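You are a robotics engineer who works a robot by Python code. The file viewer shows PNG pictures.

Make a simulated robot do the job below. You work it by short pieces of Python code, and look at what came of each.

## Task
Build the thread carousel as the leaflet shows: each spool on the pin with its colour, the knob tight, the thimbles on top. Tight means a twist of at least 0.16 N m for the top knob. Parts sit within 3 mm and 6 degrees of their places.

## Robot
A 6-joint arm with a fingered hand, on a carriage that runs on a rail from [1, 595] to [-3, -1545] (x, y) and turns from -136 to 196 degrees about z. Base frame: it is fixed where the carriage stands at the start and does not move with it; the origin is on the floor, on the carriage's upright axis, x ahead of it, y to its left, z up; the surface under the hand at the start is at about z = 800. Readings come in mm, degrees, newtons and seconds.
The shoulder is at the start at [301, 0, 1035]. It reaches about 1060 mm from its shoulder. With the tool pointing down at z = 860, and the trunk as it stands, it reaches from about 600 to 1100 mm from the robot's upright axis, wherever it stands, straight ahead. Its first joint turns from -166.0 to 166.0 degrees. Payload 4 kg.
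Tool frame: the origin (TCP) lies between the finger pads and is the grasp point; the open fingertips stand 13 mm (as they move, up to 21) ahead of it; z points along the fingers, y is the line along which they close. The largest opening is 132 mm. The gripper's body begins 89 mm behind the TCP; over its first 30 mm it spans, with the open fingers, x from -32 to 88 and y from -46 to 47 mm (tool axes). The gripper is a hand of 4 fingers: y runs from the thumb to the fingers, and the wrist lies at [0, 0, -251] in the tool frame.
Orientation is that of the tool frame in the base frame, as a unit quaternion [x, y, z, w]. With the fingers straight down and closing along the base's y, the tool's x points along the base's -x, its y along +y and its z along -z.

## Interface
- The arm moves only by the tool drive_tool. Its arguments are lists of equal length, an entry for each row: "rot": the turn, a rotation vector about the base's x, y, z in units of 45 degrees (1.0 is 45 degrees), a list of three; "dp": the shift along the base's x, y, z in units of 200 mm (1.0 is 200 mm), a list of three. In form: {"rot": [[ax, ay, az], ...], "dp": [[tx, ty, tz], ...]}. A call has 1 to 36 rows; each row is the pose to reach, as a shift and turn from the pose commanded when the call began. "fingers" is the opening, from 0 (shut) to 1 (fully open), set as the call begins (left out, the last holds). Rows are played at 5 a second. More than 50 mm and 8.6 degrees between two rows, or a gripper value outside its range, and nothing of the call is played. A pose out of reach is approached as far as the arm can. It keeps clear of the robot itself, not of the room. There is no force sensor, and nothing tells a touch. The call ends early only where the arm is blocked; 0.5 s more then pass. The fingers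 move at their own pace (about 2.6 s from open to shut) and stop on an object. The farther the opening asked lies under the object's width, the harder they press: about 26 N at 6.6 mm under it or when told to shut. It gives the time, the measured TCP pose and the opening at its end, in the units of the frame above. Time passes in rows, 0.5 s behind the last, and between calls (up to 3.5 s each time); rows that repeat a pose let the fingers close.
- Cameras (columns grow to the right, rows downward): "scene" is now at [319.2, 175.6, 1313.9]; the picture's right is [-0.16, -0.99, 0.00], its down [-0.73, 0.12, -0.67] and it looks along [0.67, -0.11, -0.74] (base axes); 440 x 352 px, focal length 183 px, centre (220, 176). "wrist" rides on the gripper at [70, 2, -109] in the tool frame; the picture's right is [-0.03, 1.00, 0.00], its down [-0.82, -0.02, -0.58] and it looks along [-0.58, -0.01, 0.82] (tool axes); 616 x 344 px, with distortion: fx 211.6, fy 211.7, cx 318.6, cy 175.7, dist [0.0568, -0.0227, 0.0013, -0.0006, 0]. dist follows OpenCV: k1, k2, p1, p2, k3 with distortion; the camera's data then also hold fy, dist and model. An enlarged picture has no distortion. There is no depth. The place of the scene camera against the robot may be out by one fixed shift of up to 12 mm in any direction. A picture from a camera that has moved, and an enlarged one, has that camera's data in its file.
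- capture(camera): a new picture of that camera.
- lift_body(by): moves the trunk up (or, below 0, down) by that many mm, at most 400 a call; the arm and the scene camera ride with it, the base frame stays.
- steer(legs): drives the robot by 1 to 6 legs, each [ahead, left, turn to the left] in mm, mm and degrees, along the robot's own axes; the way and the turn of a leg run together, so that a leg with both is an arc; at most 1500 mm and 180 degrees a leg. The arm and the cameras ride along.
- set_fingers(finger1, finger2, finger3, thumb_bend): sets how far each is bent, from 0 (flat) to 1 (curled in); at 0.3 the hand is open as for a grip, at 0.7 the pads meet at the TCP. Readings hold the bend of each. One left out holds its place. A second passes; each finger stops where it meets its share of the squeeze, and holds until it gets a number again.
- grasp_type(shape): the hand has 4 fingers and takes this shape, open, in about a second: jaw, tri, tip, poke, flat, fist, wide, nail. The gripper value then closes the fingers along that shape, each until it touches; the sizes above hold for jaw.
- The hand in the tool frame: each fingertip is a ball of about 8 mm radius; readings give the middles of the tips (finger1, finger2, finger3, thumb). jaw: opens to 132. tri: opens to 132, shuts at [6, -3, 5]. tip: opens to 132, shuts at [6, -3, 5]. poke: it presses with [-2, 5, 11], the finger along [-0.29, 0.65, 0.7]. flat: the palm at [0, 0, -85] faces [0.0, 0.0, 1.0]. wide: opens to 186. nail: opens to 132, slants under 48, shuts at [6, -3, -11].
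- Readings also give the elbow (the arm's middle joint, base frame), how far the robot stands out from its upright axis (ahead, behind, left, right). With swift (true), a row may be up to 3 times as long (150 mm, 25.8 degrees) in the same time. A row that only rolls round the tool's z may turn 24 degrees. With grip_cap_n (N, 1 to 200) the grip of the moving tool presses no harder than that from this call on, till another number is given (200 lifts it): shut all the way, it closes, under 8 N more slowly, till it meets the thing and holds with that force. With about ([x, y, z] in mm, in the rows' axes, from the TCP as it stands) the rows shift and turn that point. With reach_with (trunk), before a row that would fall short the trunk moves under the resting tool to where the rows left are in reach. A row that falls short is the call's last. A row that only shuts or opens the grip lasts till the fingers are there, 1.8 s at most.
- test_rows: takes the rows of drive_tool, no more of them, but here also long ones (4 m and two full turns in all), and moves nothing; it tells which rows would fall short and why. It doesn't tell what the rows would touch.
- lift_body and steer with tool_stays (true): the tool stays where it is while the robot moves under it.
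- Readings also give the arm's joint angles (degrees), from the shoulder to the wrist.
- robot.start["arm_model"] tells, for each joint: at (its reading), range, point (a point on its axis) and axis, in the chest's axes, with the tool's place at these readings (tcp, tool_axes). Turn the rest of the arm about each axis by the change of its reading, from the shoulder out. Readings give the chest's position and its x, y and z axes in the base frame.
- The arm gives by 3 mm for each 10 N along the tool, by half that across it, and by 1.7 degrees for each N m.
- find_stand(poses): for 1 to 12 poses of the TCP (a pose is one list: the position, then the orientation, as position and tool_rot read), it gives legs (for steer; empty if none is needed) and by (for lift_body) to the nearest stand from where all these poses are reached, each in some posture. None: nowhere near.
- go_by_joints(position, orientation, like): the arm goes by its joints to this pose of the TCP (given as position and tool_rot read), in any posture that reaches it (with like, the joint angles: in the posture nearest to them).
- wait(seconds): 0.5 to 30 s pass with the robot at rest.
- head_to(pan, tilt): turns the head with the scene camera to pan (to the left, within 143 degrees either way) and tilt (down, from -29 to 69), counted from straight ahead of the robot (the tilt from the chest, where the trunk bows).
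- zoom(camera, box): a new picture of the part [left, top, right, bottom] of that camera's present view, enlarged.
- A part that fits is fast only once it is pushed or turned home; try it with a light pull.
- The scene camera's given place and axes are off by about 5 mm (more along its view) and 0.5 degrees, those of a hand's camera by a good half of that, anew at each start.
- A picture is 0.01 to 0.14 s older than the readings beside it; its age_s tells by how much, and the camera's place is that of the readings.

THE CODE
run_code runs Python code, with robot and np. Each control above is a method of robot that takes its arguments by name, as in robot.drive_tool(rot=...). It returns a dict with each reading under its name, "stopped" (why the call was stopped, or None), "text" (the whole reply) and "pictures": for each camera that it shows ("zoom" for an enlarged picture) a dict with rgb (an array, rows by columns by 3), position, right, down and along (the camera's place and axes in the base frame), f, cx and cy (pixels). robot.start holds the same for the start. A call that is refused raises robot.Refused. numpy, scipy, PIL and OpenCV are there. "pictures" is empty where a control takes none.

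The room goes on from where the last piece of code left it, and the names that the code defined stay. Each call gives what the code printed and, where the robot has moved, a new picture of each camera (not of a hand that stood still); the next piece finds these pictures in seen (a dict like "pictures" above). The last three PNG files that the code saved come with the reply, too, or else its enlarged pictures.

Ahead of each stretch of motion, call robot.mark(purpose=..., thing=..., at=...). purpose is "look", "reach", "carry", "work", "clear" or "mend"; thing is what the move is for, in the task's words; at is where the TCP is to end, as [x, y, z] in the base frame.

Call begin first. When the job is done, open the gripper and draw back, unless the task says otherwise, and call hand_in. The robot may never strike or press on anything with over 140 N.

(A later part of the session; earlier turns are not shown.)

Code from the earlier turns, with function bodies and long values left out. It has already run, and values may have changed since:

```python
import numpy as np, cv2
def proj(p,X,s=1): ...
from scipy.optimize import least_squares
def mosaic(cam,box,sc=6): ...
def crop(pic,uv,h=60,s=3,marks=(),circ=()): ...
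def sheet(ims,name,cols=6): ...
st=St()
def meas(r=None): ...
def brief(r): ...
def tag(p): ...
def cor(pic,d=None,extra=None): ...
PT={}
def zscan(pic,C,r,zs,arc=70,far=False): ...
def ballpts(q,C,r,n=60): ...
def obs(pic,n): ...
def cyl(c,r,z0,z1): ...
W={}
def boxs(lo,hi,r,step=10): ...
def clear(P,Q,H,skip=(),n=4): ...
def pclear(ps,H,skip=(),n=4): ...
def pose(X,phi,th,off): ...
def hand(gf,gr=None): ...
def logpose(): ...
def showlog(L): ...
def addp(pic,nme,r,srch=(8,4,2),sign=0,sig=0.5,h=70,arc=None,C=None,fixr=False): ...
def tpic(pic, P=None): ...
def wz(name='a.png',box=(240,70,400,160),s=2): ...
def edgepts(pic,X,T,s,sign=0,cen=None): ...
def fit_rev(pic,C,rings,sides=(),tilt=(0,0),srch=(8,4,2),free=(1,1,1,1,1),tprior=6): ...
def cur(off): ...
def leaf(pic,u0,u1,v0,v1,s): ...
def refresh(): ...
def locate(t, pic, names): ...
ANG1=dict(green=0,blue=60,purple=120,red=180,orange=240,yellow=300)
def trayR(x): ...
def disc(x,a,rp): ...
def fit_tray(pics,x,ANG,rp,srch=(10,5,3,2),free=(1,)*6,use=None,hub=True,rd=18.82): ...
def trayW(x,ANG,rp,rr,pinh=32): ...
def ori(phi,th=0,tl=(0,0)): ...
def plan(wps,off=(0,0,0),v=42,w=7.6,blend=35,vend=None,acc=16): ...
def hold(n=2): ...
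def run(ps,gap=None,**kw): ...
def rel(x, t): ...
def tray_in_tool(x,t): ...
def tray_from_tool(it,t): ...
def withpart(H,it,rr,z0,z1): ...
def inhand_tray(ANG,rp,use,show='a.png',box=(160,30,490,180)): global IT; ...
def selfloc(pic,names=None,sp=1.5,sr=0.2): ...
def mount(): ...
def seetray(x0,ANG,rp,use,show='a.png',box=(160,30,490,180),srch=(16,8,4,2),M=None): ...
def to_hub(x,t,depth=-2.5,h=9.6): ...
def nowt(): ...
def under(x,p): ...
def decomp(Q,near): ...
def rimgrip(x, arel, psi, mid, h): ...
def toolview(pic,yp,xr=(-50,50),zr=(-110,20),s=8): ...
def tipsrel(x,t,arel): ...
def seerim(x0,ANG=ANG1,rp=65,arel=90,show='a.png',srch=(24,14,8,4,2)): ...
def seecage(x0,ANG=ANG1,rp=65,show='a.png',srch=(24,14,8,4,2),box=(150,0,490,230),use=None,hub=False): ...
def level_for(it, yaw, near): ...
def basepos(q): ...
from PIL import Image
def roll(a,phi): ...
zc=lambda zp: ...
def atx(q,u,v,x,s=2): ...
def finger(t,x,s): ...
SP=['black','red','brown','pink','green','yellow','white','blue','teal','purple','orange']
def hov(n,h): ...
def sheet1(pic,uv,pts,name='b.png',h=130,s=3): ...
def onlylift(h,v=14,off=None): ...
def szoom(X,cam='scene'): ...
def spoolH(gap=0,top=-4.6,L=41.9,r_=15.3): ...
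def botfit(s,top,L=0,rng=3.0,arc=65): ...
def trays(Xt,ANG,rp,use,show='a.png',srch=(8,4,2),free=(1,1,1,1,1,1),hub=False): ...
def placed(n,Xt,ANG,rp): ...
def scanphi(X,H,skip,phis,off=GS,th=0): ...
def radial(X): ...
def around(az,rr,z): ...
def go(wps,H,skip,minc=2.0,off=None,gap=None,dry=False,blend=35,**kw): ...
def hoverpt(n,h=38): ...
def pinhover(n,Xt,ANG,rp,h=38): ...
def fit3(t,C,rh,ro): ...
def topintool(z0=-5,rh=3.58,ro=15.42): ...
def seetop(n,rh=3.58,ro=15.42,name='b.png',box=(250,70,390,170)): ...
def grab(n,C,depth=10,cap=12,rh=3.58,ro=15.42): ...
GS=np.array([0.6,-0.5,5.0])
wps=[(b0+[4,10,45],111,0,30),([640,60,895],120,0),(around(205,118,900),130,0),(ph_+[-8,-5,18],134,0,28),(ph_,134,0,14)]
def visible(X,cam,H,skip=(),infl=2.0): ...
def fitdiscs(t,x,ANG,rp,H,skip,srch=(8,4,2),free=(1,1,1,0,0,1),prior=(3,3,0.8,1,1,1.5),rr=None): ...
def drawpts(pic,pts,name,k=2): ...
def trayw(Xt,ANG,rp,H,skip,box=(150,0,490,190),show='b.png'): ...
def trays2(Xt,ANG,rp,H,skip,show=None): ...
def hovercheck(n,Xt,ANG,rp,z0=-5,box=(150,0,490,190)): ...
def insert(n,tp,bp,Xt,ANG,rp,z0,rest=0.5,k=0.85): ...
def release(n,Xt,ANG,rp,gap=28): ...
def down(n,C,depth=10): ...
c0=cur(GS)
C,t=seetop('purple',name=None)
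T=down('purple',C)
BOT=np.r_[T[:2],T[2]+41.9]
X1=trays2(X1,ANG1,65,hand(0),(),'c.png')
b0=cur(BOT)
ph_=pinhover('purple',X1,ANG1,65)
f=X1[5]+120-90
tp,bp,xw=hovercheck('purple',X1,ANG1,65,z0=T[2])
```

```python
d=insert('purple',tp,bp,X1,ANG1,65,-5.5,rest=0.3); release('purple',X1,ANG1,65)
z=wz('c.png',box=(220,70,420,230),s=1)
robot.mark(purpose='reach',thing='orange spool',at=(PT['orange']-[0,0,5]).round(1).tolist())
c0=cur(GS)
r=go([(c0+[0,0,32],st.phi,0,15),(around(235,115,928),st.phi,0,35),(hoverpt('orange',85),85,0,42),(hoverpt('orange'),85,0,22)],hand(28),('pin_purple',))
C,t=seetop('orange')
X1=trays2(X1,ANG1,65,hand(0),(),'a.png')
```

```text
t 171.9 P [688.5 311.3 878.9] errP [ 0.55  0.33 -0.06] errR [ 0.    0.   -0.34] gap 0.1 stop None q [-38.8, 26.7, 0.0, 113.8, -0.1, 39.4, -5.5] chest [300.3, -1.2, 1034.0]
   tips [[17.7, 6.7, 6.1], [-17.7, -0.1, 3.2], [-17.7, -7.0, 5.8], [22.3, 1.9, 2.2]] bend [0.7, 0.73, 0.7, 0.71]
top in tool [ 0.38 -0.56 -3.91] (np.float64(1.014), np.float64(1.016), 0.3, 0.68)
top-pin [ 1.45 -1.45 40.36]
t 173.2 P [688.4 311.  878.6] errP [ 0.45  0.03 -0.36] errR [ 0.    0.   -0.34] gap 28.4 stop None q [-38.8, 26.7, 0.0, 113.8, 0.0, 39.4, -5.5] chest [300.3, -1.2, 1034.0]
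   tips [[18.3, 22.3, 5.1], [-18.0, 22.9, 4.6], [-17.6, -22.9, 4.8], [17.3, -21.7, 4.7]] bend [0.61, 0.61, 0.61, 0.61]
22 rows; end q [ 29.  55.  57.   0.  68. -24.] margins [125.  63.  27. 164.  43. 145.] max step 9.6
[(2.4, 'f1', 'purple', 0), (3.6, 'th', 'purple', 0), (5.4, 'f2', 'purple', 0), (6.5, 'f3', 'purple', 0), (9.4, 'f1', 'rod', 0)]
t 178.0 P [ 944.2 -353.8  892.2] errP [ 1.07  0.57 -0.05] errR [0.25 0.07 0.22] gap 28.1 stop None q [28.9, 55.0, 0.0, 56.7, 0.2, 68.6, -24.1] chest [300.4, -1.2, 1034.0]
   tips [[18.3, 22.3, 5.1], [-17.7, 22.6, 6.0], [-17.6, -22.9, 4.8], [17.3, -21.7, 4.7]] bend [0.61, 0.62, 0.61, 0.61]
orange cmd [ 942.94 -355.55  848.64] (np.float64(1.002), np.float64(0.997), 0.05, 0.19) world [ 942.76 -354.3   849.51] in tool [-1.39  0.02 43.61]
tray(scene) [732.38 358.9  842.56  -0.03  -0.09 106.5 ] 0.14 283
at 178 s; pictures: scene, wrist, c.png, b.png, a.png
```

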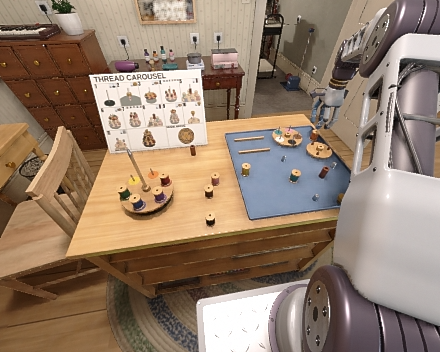

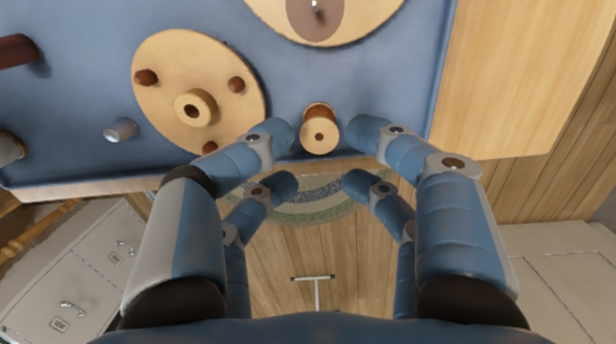

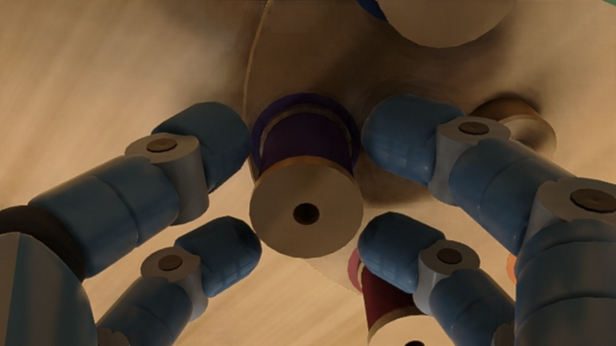

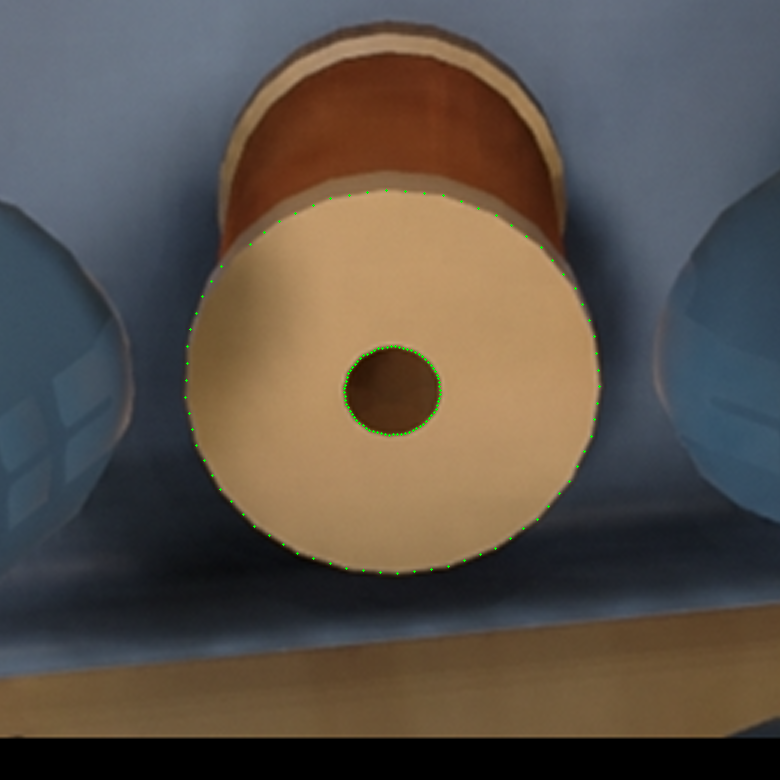

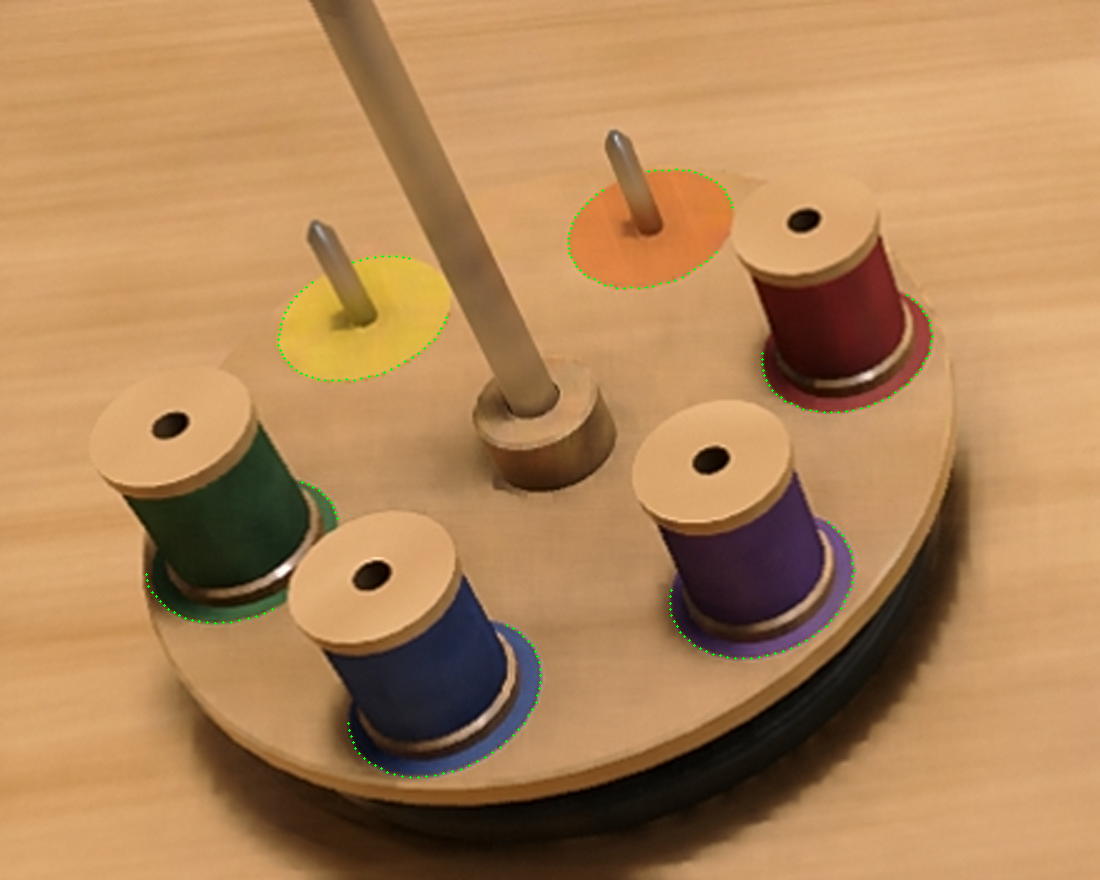

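```python
MW_or=tag(mosaic('wrist',[70,0,400,200])); 
def down(n,C,depth=10,cap=8):
    ph=st.phi
    r=run(plan([(C+[0,0,14],ph,0,20),(C+[0,0,-depth],ph,0,12)],off=GS,blend=12,acc=10))
    C2,t=seetop(n,box=(240,90,400,230),name=None); T=t['Qt'].inv().apply(C2-st.P)
    e=np.hypot(*(T[:2]-GS[:2])); assert e<3,'off centre'
    p=plan([(np.r_[cur(GS)[:2]+0.8*(C2[:2]-cur(GS)[:2]),cur(GS)[2]],ph,0)],off=GS)[-1:] if e>1.3 else hold(1)
    r=run(p*6,gap=0,grip_cap_n=cap)
    T,t,i1=topintool(T[2]-0.7); assert np.hypot(T[0]-0.5,T[1]+0.5)<2.3
    assert max(abs(f[1]) for f in r['fingertips'])<10
    return T
def upd(Xt,ANG,rp,names):
    for n in ANG:
        c=disc(Xt,ANG[n],rp); W['pin_'+n]=[cyl(c,2.8,c[2],c[2]+32)]
        if n in names: placed(n,Xt,ANG,rp)
upd(X1,ANG1,65,('red','green','blue','purple'))
T=down('orange',C); BOT=np.r_[T[:2],T[2]+41.9]
robot.mark(purpose='carry',thing='orange spool',at=(disc(X1,ANG1['orange'],65)+[0,0,37]).round(1).tolist())
b0=cur(BOT); ph_=pinhover('orange',X1,ANG1,65); f=X1[5]+240+90-360
r=go([(b0+[0,0,75],85,0,30),(around(-30,135,900),f,0),(ph_+[8,-4,20],f,0,28),(ph_,f,0,14)],spoolH(),('orange','table'),off=BOT)
tp,bp,xw=hovercheck('orange',X1,ANG1,65,z0=T[2])
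```

```text
t 179.5 P [ 945.  -354.6  845.8] errP [1.61 1.59 2.16] errR [0.25 0.07 0.22] gap 28.1 stop None q [29.0, 58.0, 0.0, 58.2, 0.2, 64.0, -24.2] chest [300.3, -1.2, 1034.0]
   tips [[18.3, 22.3, 5.1], [-17.7, 22.6, 6.0], [-17.6, -22.9, 4.8], [17.3, -21.7, 4.7]] bend [0.61, 0.62, 0.61, 0.61]
orange cmd [ 941.75 -355.63  848.76] (np.float64(1.004), np.float64(0.995), 0.04, 0.18) world [ 942.19 -354.6   849.5 ] in tool [ 0.44 -1.68 -5.13]
t 181.4 P [ 944.6 -354.6  845.7] errP [1.21 1.59 2.06] errR [0.25 0.07 0.22] gap 3.7 stop None q [29.0, 57.9, 0.0, 58.3, 0.2, 63.9, -24.2] chest [300.4, -1.2, 1034.0]
   tips [[17.7, 7.2, 3.7], [-17.7, 6.2, 4.6], [-19.1, -8.4, 4.0], [19.4, -7.4, 3.7]] bend [0.71, 0.71, 0.71, 0.69]
top in tool [ 0.89 -0.5  -7.58] (np.float64(0.974), np.float64(0.986), 0.13, 0.32)
23 rows; end q [-35.  35.  92.   0.  53.  48.] margins [129.  61.  53. 164.  46. 124.] max step 6.7
[(6.7, 'part', 'pin_orange', 68), (9.9, 'part', 'rim', 0), (13.0, 'body', 'rod', 68), (15.9, 'th', 'rod', 68), (18.2, 'f3', 'rod', 68)]
t 186.4 P [796.5 340.9 913.6] errP [ 1.71 -1.11 -1.39] errR [ 0.16 -0.02  0.1 ] gap 3.3 stop None q [-34.6, 35.0, 0.0, 91.7, 0.1, 53.2, 47.9] chest [300.3, -1.2, 1034.0]
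   tips [[17.7, 7.2, 3.7], [-17.7, 6.2, 4.6], [-17.7, -6.8, 4.3], [19.4, -7.4, 3.7]] bend [0.71, 0.71, 0.71, 0.69]
top in tool [ 0.97 -0.3  -7.59] (np.float64(0.991), np.float64(1.003), 0.14, 0.34)
tray(cmd) [731.11 358.4  842.76  -0.03  -0.09 106.49] 0.16 188 tracking [ 1.27  0.5  -0.19]
top-pin [ 0.41 -0.22 79.72] bottom-pin (scene) [ 0.41 -0.67 37.82] 14.6 top by reading [ 0.85 -1.85 78.52]
at 186 s; pictures: scene, wrist, b.png, a.png
```

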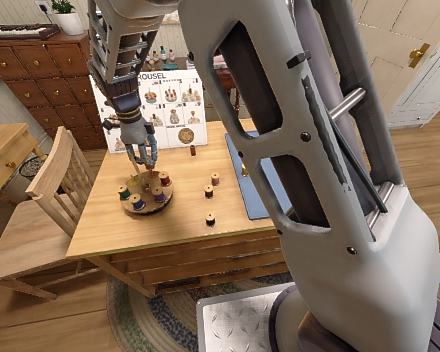

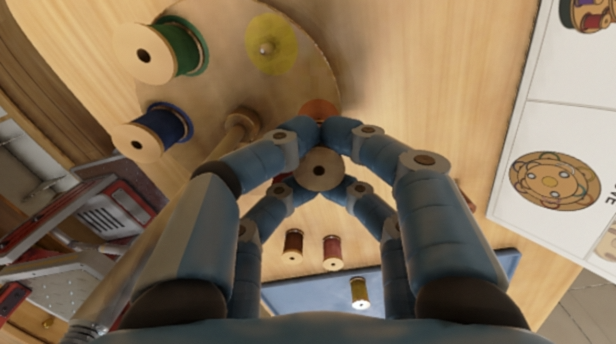

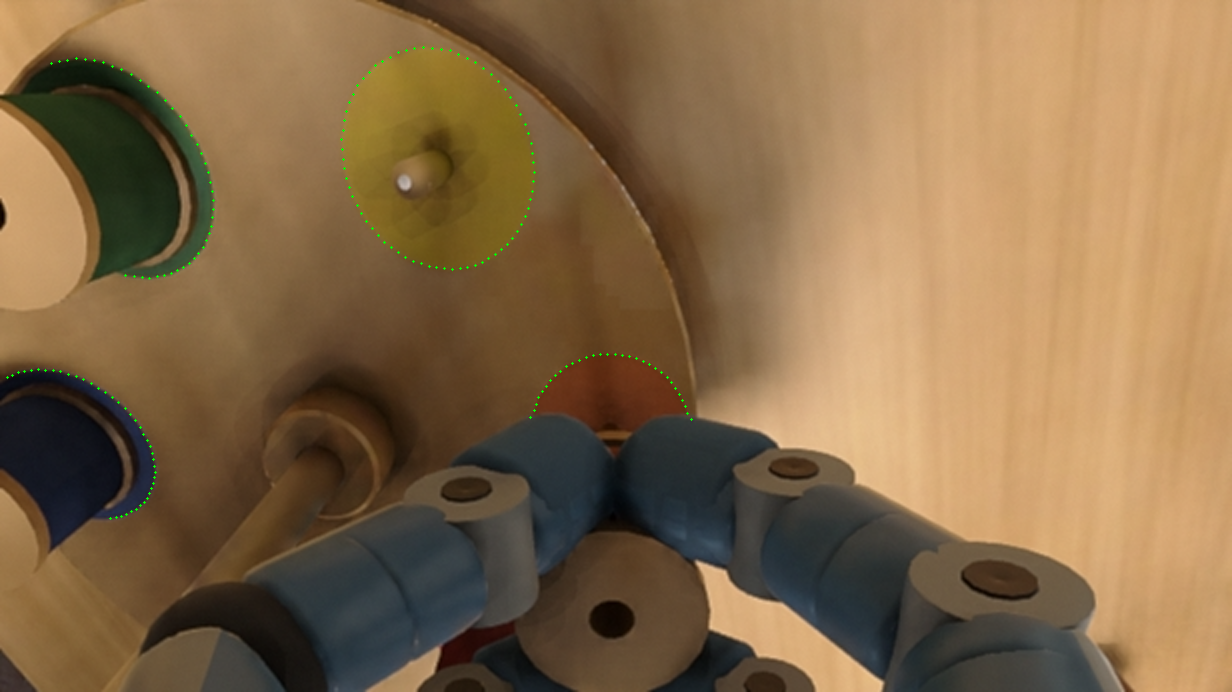

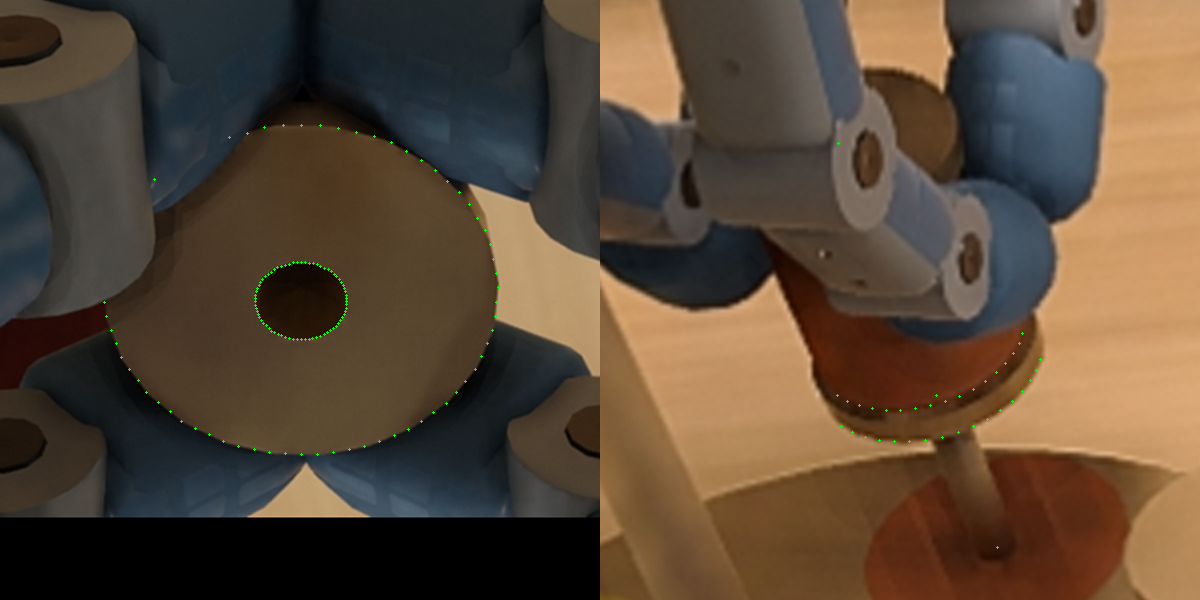

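```python
d=insert('orange',tp,bp,X1,ANG1,65,-7.5,rest=0.5); release('orange',X1,ANG1,65)
robot.mark(purpose='reach',thing='yellow spool',at=(PT['yellow']-[0,0,7]).round(1).tolist())
c0=cur(GS)
r=go([(c0+[0,0,34],st.phi,0,15),(around(-25,110,928),st.phi,0,35),(hoverpt('yellow',85),62,0,42),(hoverpt('yellow'),62,0,22)],hand(28),('pin_orange',))
C,t=seetop('yellow',name=None)
T=down('yellow',C,depth=12); BOT=np.r_[T[:2],T[2]+41.9]
X1=trays2(X1,ANG1,65,hand(0),(),'c.png'); upd(X1,ANG1,65,('red','green','blue','purple','orange'))
robot.mark(purpose='carry',thing='yellow spool',at=(disc(X1,ANG1['yellow'],65)+[0,0,35]).round(1).tolist())
b0=cur(BOT); ph_=pinhover('yellow',X1,ANG1,65); f=X1[5]+300+30-360
r=go([(b0+[0,0,75],62,0,30),(around(-15,130,902),70,0),(around(30,112,903),f,0,35),(ph_+[7,4,20],f,0,25),(ph_,f,0,14)],spoolH(),('yellow','table'),off=BOT)
tp,bp,xw=hovercheck('yellow',X1,ANG1,65,z0=T[2])
```

```text
t 188.1 P [795.9 342.8 878.1] errP [1.46 0.29 0.43] errR [ 0.16 -0.02  0.1 ] gap 3.3 stop None q [-34.7, 37.8, 0.0, 93.0, 0.2, 49.2, 47.9] chest [300.3, -1.2, 1034.0]
   tips [[17.7, 7.2, 3.7], [-17.7, 6.2, 4.6], [-17.7, -6.8, 4.3], [19.4, -7.4, 3.7]] bend [0.71, 0.71, 0.71, 0.69]
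top in tool [ 0.94 -0.31 -7.56] (np.float64(0.991), np.float64(1.002), 0.12, 0.33)
top-pin [-0.15  0.48 42.56]
t 189.1 P [796.  342.8 878.5] errP [1.56 0.29 0.83] errR [0.25 0.05 0.1 ] gap 30.0 stop None q [-34.7, 37.7, 0.0, 93.1, 0.2, 49.1, 47.9] chest [300.3, -1.2, 1034.0]
   tips [[18.3, 22.0, 4.9], [-18.2, 22.3, 4.7], [-18.1, -22.6, 4.5], [19.6, -23.3, 5.7]] bend [0.61, 0.61, 0.61, 0.61]
14 rows; end q [ -1.  24. 116.   0.  40.  29.] margins [129.  81.  31. 164.  59. 124.] max step 4.7
[(2.9, 'f1', 'orange', 0), (4.2, 'th', 'orange', 0), (4.8, 'f2', 'orange', 0), (6.0, 'f3', 'orange', 0), (9.4, 'th', 'rod', 0)]
t 192.3 P [780.1   7.6 892.2] errP [-0.37  0.07 -0.04] errR [-0.1  -0.06 -0.15] gap 29.2 stop None q [-1.0, 23.8, 0.0, 116.3, -0.2, 39.9, 29.1] chest [300.4, -1.2, 1034.0]
   tips [[18.3, 22.0, 4.9], [-18.3, 21.4, 4.7], [-17.3, -21.9, 5.4], [18.9, -21.3, 4.7]] bend [0.62, 0.61, 0.61, 0.61]
yellow cmd [782.65   8.72 851.9 ] (np.float64(1.0), np.float64(0.974), 0.1, 0.4) world [782.64  10.24 852.21] in tool [ 2.14  1.28 40.33]
t 193.7 P [784.    8.8 845.5] errP [1.19 0.85 0.6 ] errR [-0.1  -0.06  0.01] gap 29.2 stop None q [-1.0, 28.9, 0.0, 117.3, -0.2, 33.8, 29.3] chest [300.3, -1.2, 1034.0]
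   tips [[18.3, 22.0, 4.9], [-18.3, 21.4, 4.7], [-17.3, -21.9, 5.4], [18.9, -21.3, 4.7]] bend [0.62, 0.61, 0.61, 0.61]
yellow cmd [780.95   6.92 848.87] (np.float64(1.003), np.float64(0.997), 0.05, 0.15) world [781.64   8.14 849.35] in tool [-1.8  -1.14 -3.96]
t 195.4 P [782.1   6.3 845.6] errP [ 0.65 -0.21  0.7 ] errR [-0.1  -0.06  0.01] gap 6.6 stop None q [-0.9, 28.8, 0.0, 117.6, -0.2, 33.6, 29.1] chest [300.4, -1.2, 1034.0]
   tips [[18.3, 8.6, 4.3], [-17.9, 6.5, 4.2], [-18.7, -5.9, 3.4], [19.4, -11.4, 5.1]] bend [0.69, 0.71, 0.71, 0.67]
top in tool [ 1.87 -1.83 -5.88] (np.float64(0.969), np.float64(0.995), 0.25, 0.42)
Traceback (most recent call last):
  File "code125", line 7, in <module>
    T=down('yellow',C,depth=12); BOT=np.r_[T[:2],T[2]+41.9]
  File "code124", line 11, in down
    assert max(abs(f[1]) for f in r['fingertips'])<10
           ^^^^^^^^^^^^^^^^^^^^^^^^^^^^^^^^^^^^^^^^^^
AssertionError
at 195 s; pictures: scene, wrist, 1451_zoom.png, 1453_zoom.png, 1455_zoom.png
```

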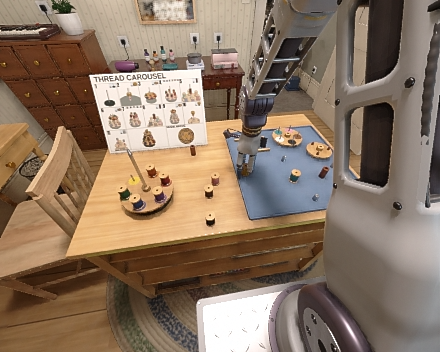

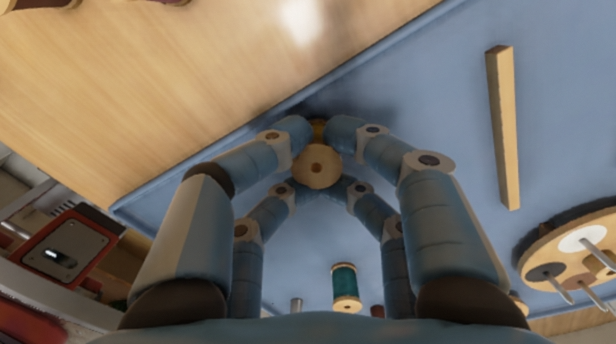

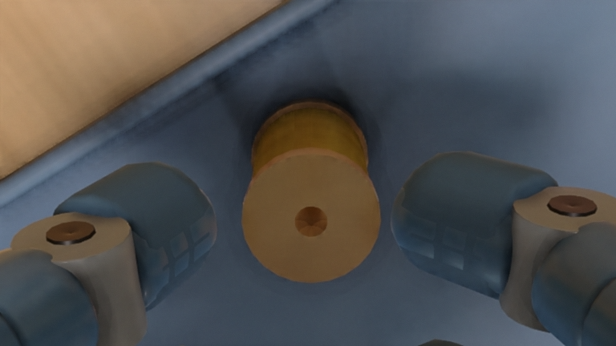

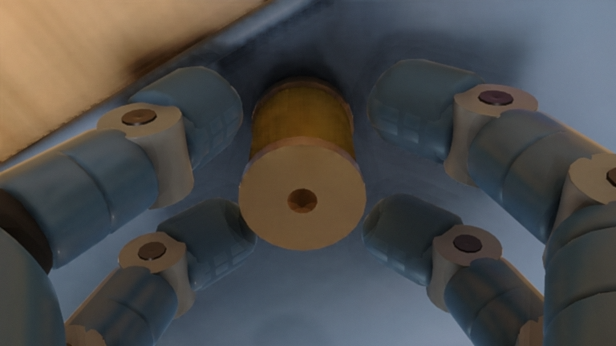

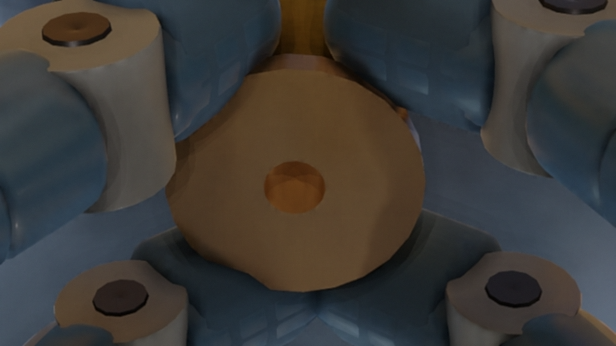

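```python
def seetop(n,rh=3.58,ro=15.42,name='b.png',box=(250,70,390,170)):
    zp=wz(None,box); t=tpic(zp); d=t['position']-cor(zp)['position']
    C,info,pts=fit3(t,PT[n]+d,rh,ro); zpr=PT[n][2]-0.5
    z=(C[2]+zpr)/2 if abs(C[2]-zpr)<1.6 else zpr
    o=t['position']; C=o+(C-o)*(z-o[2])/(C[2]-o[2])
    print(n,'cmd',C.round(2),info,'world',(C-d).round(2),'in tool',t['Qt'].inv().apply(C-st.P).round(2))
    if name: sheet1(zp,proj(t,C)[0],np.vstack(pts),name)
    return C,t
X1=trays2(X1,ANG1,65,hand(0),(),'c.png'); upd(X1,ANG1,65,('red','green','blue','purple','orange'))
robot.mark(purpose='carry',thing='yellow spool',at=(disc(X1,ANG1['yellow'],65)+[0,0,35]).round(1).tolist())
r=run(onlylift(22,v=12))
T,t,i1=topintool(-5.5); Image.fromarray(i1).save('a.png')
top=st.P+t['Qt'].apply(T); s=szoom(top-[0,0,25]); B,sc,pts=botfit(s,top,rng=5); print(B-top,sc)
Image.fromarray(crop(s,proj(cor(s),top-[0,0,25])[0],75,5,[pts,proj(cor(s),top)])).save('b.png')
```

```text
tray(scene) [732.4  358.89 842.56  -0.03  -0.09 106.52] 0.15 274
t 196.4 P [783.1   8.1 866.4] errP [ 1.65  1.59 -0.5 ] errR [-0.1  -0.06 -0.15] gap 6.4 stop None q [-1.0, 26.5, 0.0, 116.8, -0.2, 36.6, 29.2] chest [300.4, -1.2, 1034.0]
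   tips [[17.6, 9.1, 4.6], [-17.9, 6.5, 4.2], [-18.4, -7.0, 4.6], [19.4, -11.4, 5.1]] bend [0.69, 0.71, 0.71, 0.67]
top in tool [ 2.01 -2.07 -5.81] (np.float64(0.983), np.float64(1.002), 0.26, 0.61)
[  1.15   0.85 -41.9 ] 12.48563
at 196 s; pictures: scene, wrist, c.png, a.png, b.png
```

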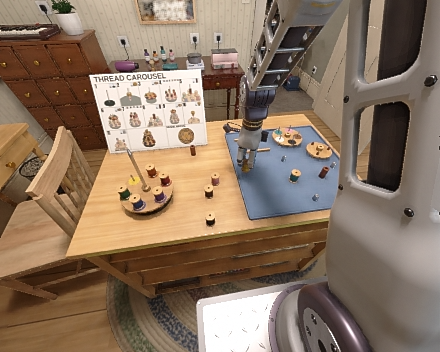

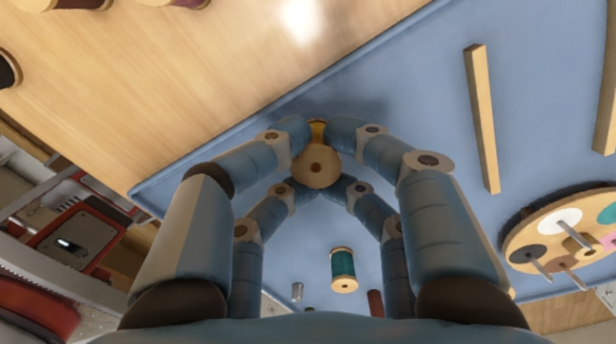

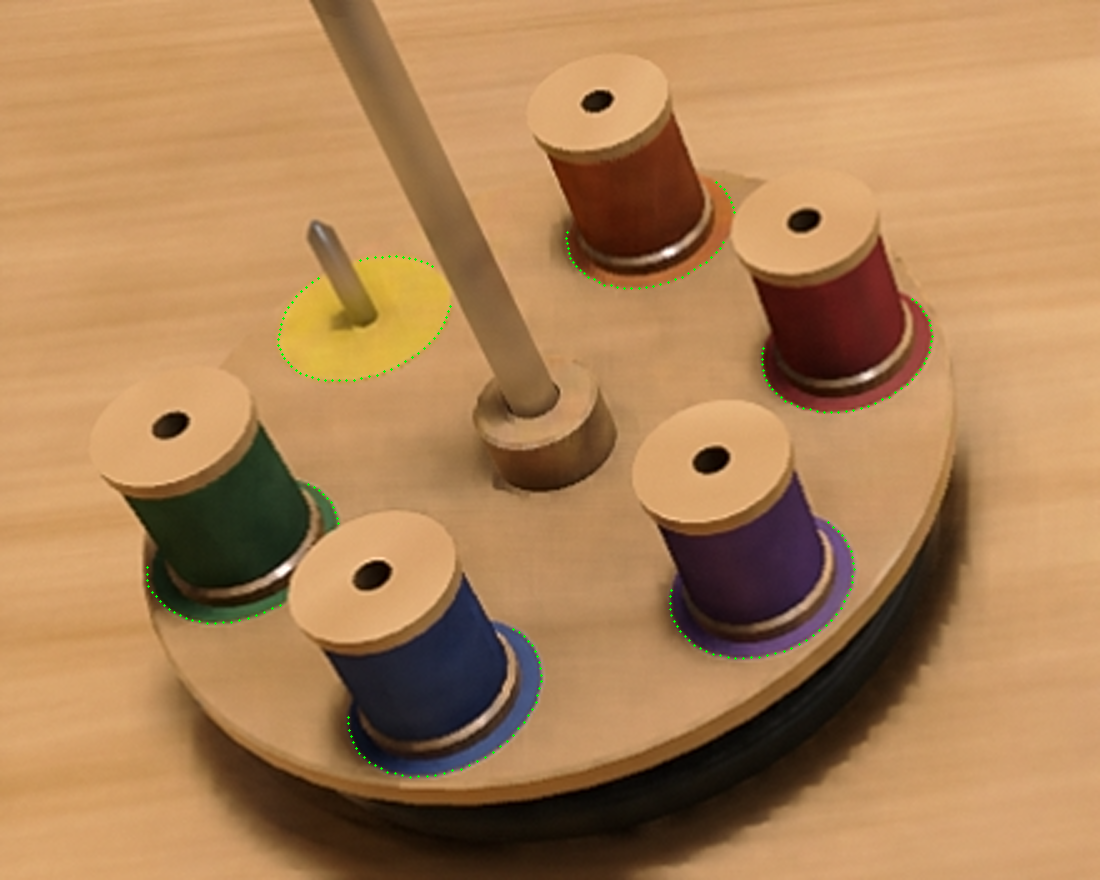

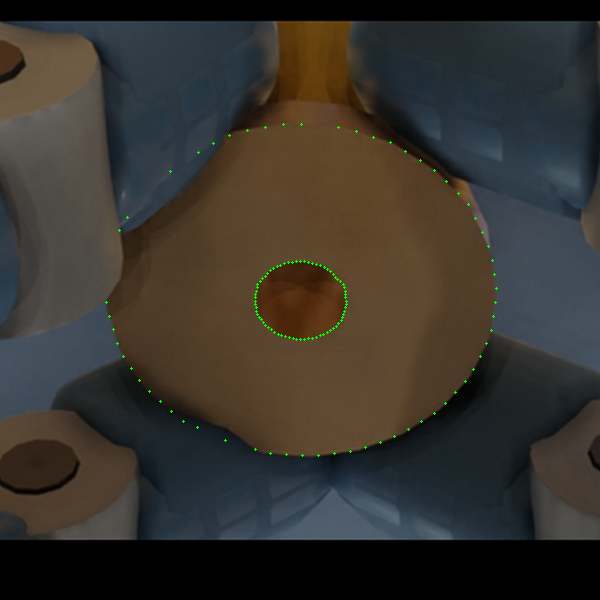

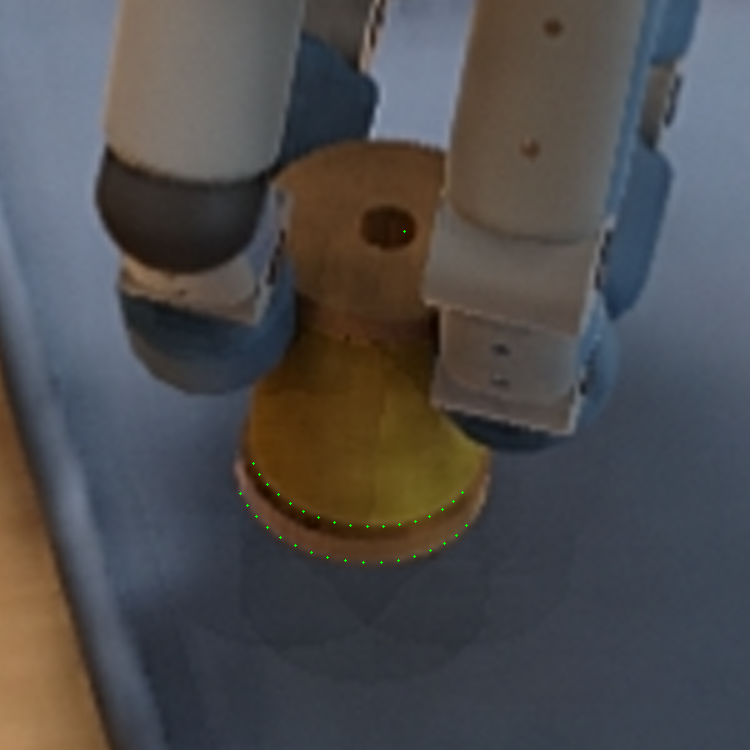

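```python
BOT=np.r_[T[:2],T[2]+41.9]
b0=cur(BOT); ph_=pinhover('yellow',X1,ANG1,65); f=X1[5]+300+30-360
r=go([(b0+[4,15,50],63,0,30),(around(-15,130,902),70,0),(around(30,112,903),f,0,35),(ph_+[7,4,20],f,0,25),(ph_,f,0,14)],spoolH(),('yellow','table'),off=BOT)
tp,bp,xw=hovercheck('yellow',X1,ANG1,65,z0=T[2])
```

```text
16 rows; end q [-40.  38.  86.   0.  56.  54.] margins [124.  76.  31. 164.  52. 118.] max step 5.9
[(6.9, 'part', 'pin_yellow', 47), (15.4, 'body', 'rod', 47), (17.1, 'blk', 'rod', 47), (18.4, 'f3', 'rod', 47), (24.9, 'part', 'rim', 0)]
t 200.1 P [779.1 402.2 917.2] errP [ 1.42 -0.57  0.5 ] errR [ 0.16 -0.02 -0.16] gap 4.5 stop None q [-40.0, 37.7, 0.0, 86.4, 0.2, 55.9, 53.5] chest [300.3, -1.2, 1034.0]
   tips [[17.5, 6.8, 3.4], [-18.2, 5.3, 4.5], [-17.1, -7.9, 4.9], [18.6, -8.3, 4.8]] bend [0.71, 0.71, 0.7, 0.68]
top in tool [-0.29 -1.25 -4.69] (np.float64(1.002), np.float64(1.014), 0.22, 0.72)
tray(cmd) [735.79 360.7  846.69  -0.03  -0.09 109.8 ] 0.35 59 tracking [-3.39 -1.81 -4.13]
top-pin [-1.34 -7.57 74.66] bottom-pin (scene) [-1.79 -8.77 32.76] 9.5 top by reading [ 0.7  -3.85 79.28]
at 200 s; pictures: scene, wrist, b.png, a.png
```

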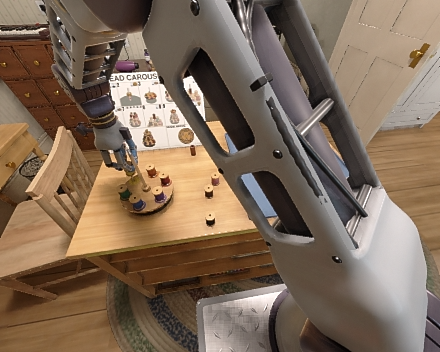

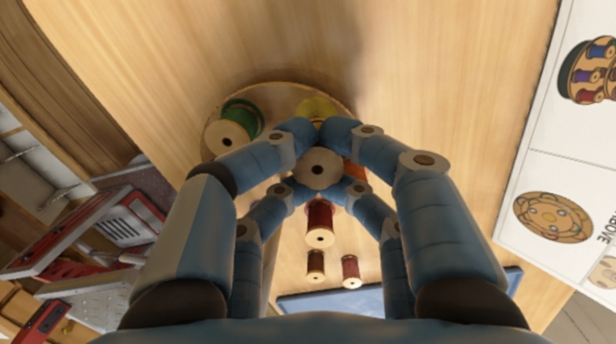

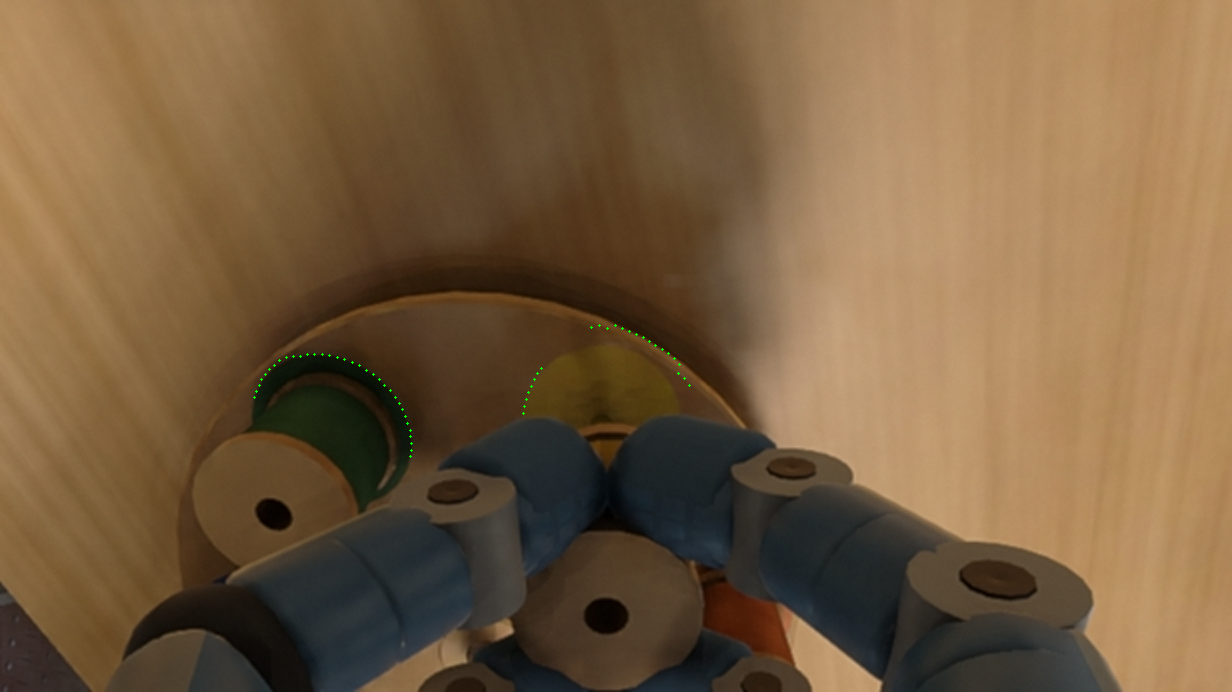

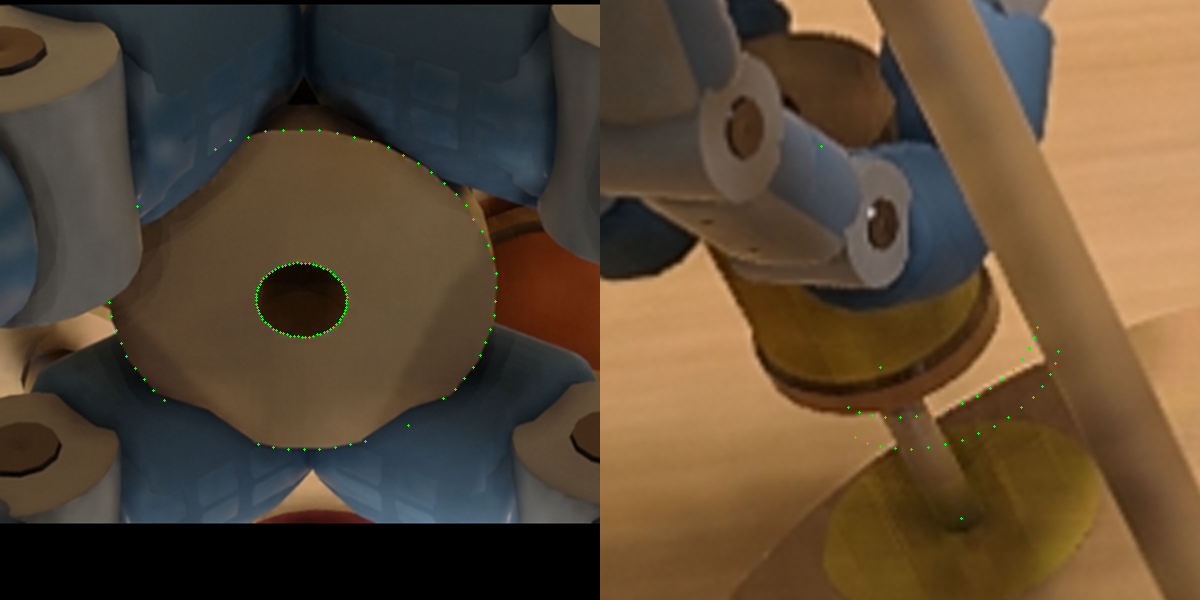

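```python
def trayw(Xt,ANG,rp,H,skip,box=(150,0,490,190),show='b.png'):
    zp=wz(None,box); t=tpic(zp); best=None
    for d in(-1.5*radial(st.P)+[0,0,-0.3],t['position']-cor(zp)['position']):
        x,e,pts=fitdiscs(t,np.r_[Xt[:3]+d,Xt[3:]],ANG,rp,H,skip,srch=(5,3,2),prior=(2,2,0.5,1,1,0.3))
        if best is None or e<best[1]: best=(x,e,pts)
    x,e,pts=best
    print('tray(cmd)',x.round(2),e,len(pts),'tracking',(Xt[:3]-x[:3]).round(2))
    if show: drawpts(zp,pts,show)
    return x,t
tp,bp,xw=hovercheck('yellow',X1,ANG1,65,z0=-5.3)
```

```text
top in tool [-0.32 -1.25 -4.65] (np.float64(0.997), np.float64(1.009), 0.23, 0.65)
tray(cmd) [730.92 358.93 843.11  -0.03  -0.09 106.52] 0.12 71 tracking [ 1.48 -0.04 -0.55]
top-pin [ 0.75 -3.34 78.2 ] bottom-pin (scene) [ 2.55 -1.54 36.3 ] 16.3 top by reading [ 0.69 -3.88 79.24]
at 200 s; pictures: b.png, a.png
```

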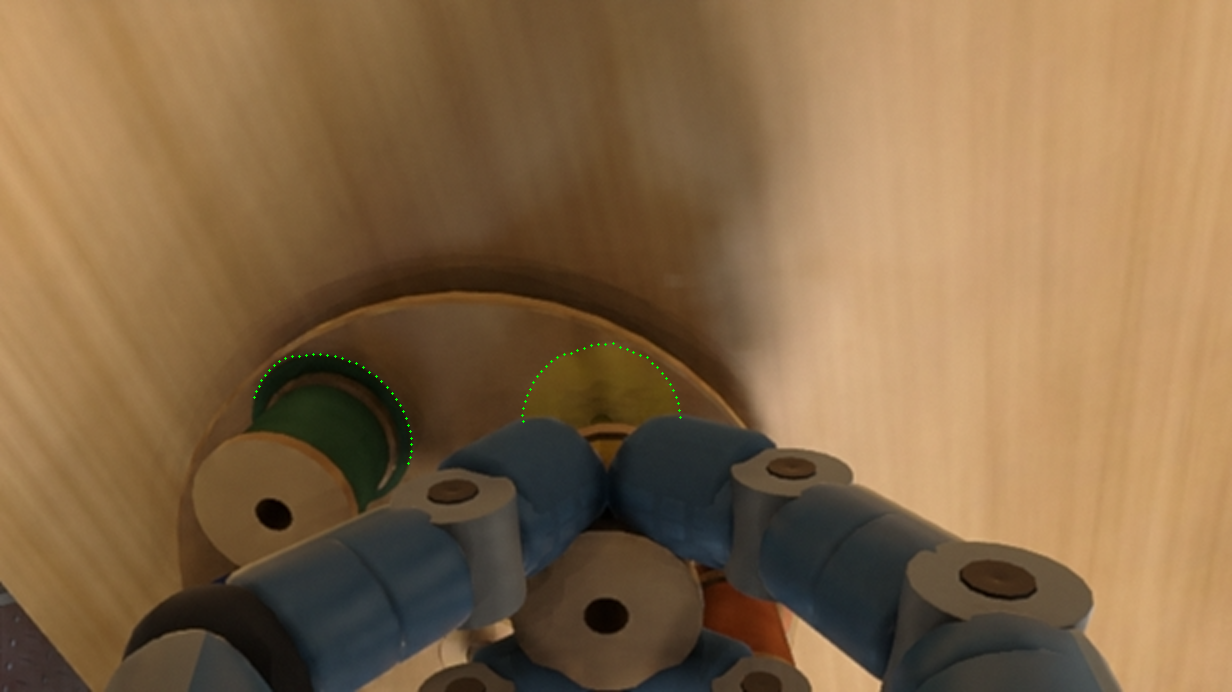

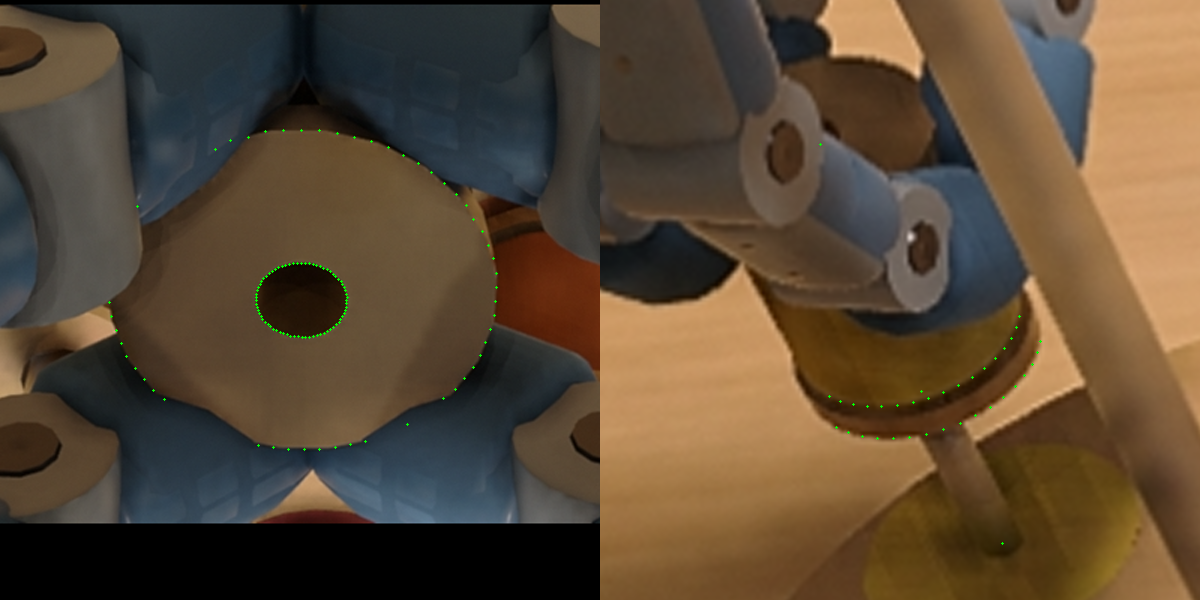

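```python
zp=wz(None,(280,90,360,150)); t=tpic(zp); pinc=disc(xw,ANG1['yellow'],65); f_=np.radians(st.phi); a=f_+np.radians(np.linspace(-25,25,11)); E=np.stack([np.cos(a),np.sin(a),0*a],1)
ims=[]
for b in([2.55,-1.54,36.3],[1.6,-2.05,37.3]):
    c=pinc+b; ims.append(crop(zp,proj(t,c+15.35*E[5])[0],60,5,[proj(t,c+15.35*E),proj(t,c+[0,0,3.8]+15.35*E),proj(t,c+[0,0,5.1]+14.2*E)]))
sheet(ims,'a.png')
```

```text
at 200 s; pictures: a.png
```

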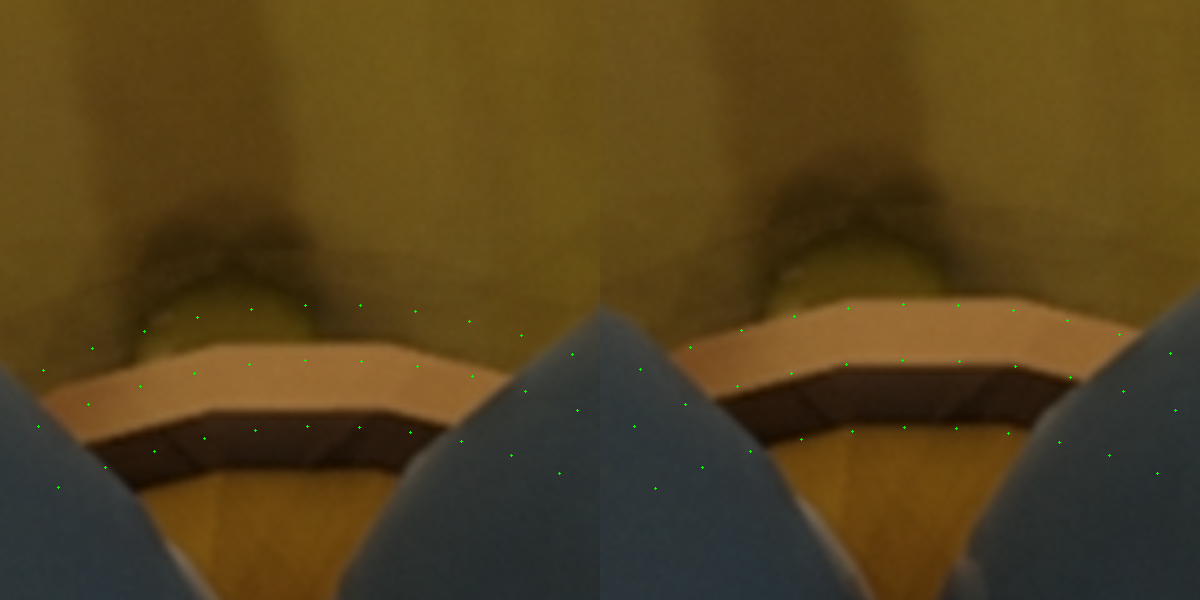

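```python
d=insert('yellow',np.array([0.9,-2.8,79.2]),np.array([1.6,-2.05,37.3]),X1,ANG1,65,-5.3,rest=0.5,k=0.9); release('yellow',X1,ANG1,65)
z=wz('c.png',box=(220,70,420,230),s=1)
print(scanphi(PT['sleeveL']-[0,0,7],hand(22),('sleeveL','table'),range(70,200,15)))
robot.mark(purpose='reach',thing='sleeve',at=(PT['sleeveL']-[0,0,2]).round(1).tolist())
c0=cur(GS)
r=go([(c0+[0,0,34],st.phi,0,15),(around(35,115,928),st.phi+3,0,35),(hoverpt('sleeveL',80)+[-8,0,0],125,0,42),(hoverpt('sleeveL'),128,0,22)],hand(28),('pin_yellow',))
C,t=seetop('sleeveL',rh=5.38,ro=10.8)
X1=trays2(X1,ANG1,65,hand(28),(),'a.png'); upd(X1,ANG1,65,tuple(ANG1))
```

```text
t 201.8 P [777.  405.6 880. ] errP [0.63 0.85 0.1 ] errR [ 0.16 -0.02 -0.16] gap 3.1 stop None q [-40.3, 40.3, 0.0, 87.7, 0.2, 52.0, 53.8] chest [300.3, -1.2, 1034.0]
   tips [[17.7, 6.0, 4.1], [-18.2, 5.3, 4.5], [-18.3, -7.0, 5.1], [18.6, -8.3, 4.8]] bend [0.71, 0.71, 0.7, 0.69]
top in tool [-0.42 -0.99 -4.23] (np.float64(0.996), np.float64(1.015), 0.17, 0.44)
top-pin [-0.82 -0.64 41.53]
t 202.9 P [777.1 405.7 880.2] errP [0.73 0.95 0.3 ] errR [ 0.16 -0.02 -0.16] gap 28.0 stop None q [-40.3, 40.3, 0.0, 87.7, 0.2, 52.0, 53.8] chest [300.3, -1.2, 1034.0]
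   tips [[18.3, 21.9, 4.7], [-18.1, 21.6, 4.7], [-17.8, -22.0, 5.2], [17.7, -22.1, 5.1]] bend [0.61, 0.61, 0.61, 0.62]
[(70, 19.5, 'f1', 'leaflet'), (85, 21.8, 'f1', 'leaflet'), (100, 20.7, 'f2', 'leaflet'), (115, 19.1, 'f2', 'leaflet'), (130, 19.5, 'f2', 'leaflet'), (145, 22.1, 'f2', 'leaflet'), (160, 25.6, 'f2', 'leaflet'), (175, 29.0, 'f2', 'leaflet'), (190, 27.9, 'f3', 'leaflet')]
12 rows; end q [-17.  44.  79.   0.  57. -21.] margins [124.  74.  60. 164.  52. 118.] max step 10.9
[(3.2, 'f1', 'yellow', 0), (3.9, 'th', 'yellow', 0), (5.0, 'f2', 'yellow', 0), (5.7, 'f3', 'yellow', 0), (12.4, 'th', 'green', 0)]
t 205.8 P [931.4 197.7 889.2] errP [ 0.98  0.75 -0.71] errR [ 0.1  -0.05 -0.21] gap 27.7 stop None q [-17.3, 43.9, 0.0, 79.0, 0.1, 57.0, -20.5] chest [300.3, -1.2, 1034.0]
   tips [[18.3, 21.9, 4.7], [-18.1, 21.6, 4.7], [-17.8, -22.0, 5.2], [17.7, -22.1, 5.1]] bend [0.61, 0.62, 0.61, 0.62]
sleeveL cmd [929.03 196.84 846.81] (np.float64(0.979), np.float64(0.995), 0.1, 0.15) world [930.1  197.57 847.86] in tool [ 0.72 -1.21 43.1 ]
tray(scene) [732.44 359.06 842.56  -0.03  -0.09 106.97] 0.16 254
at 206 s; pictures: scene, wrist, c.png, b.png, a.png
```

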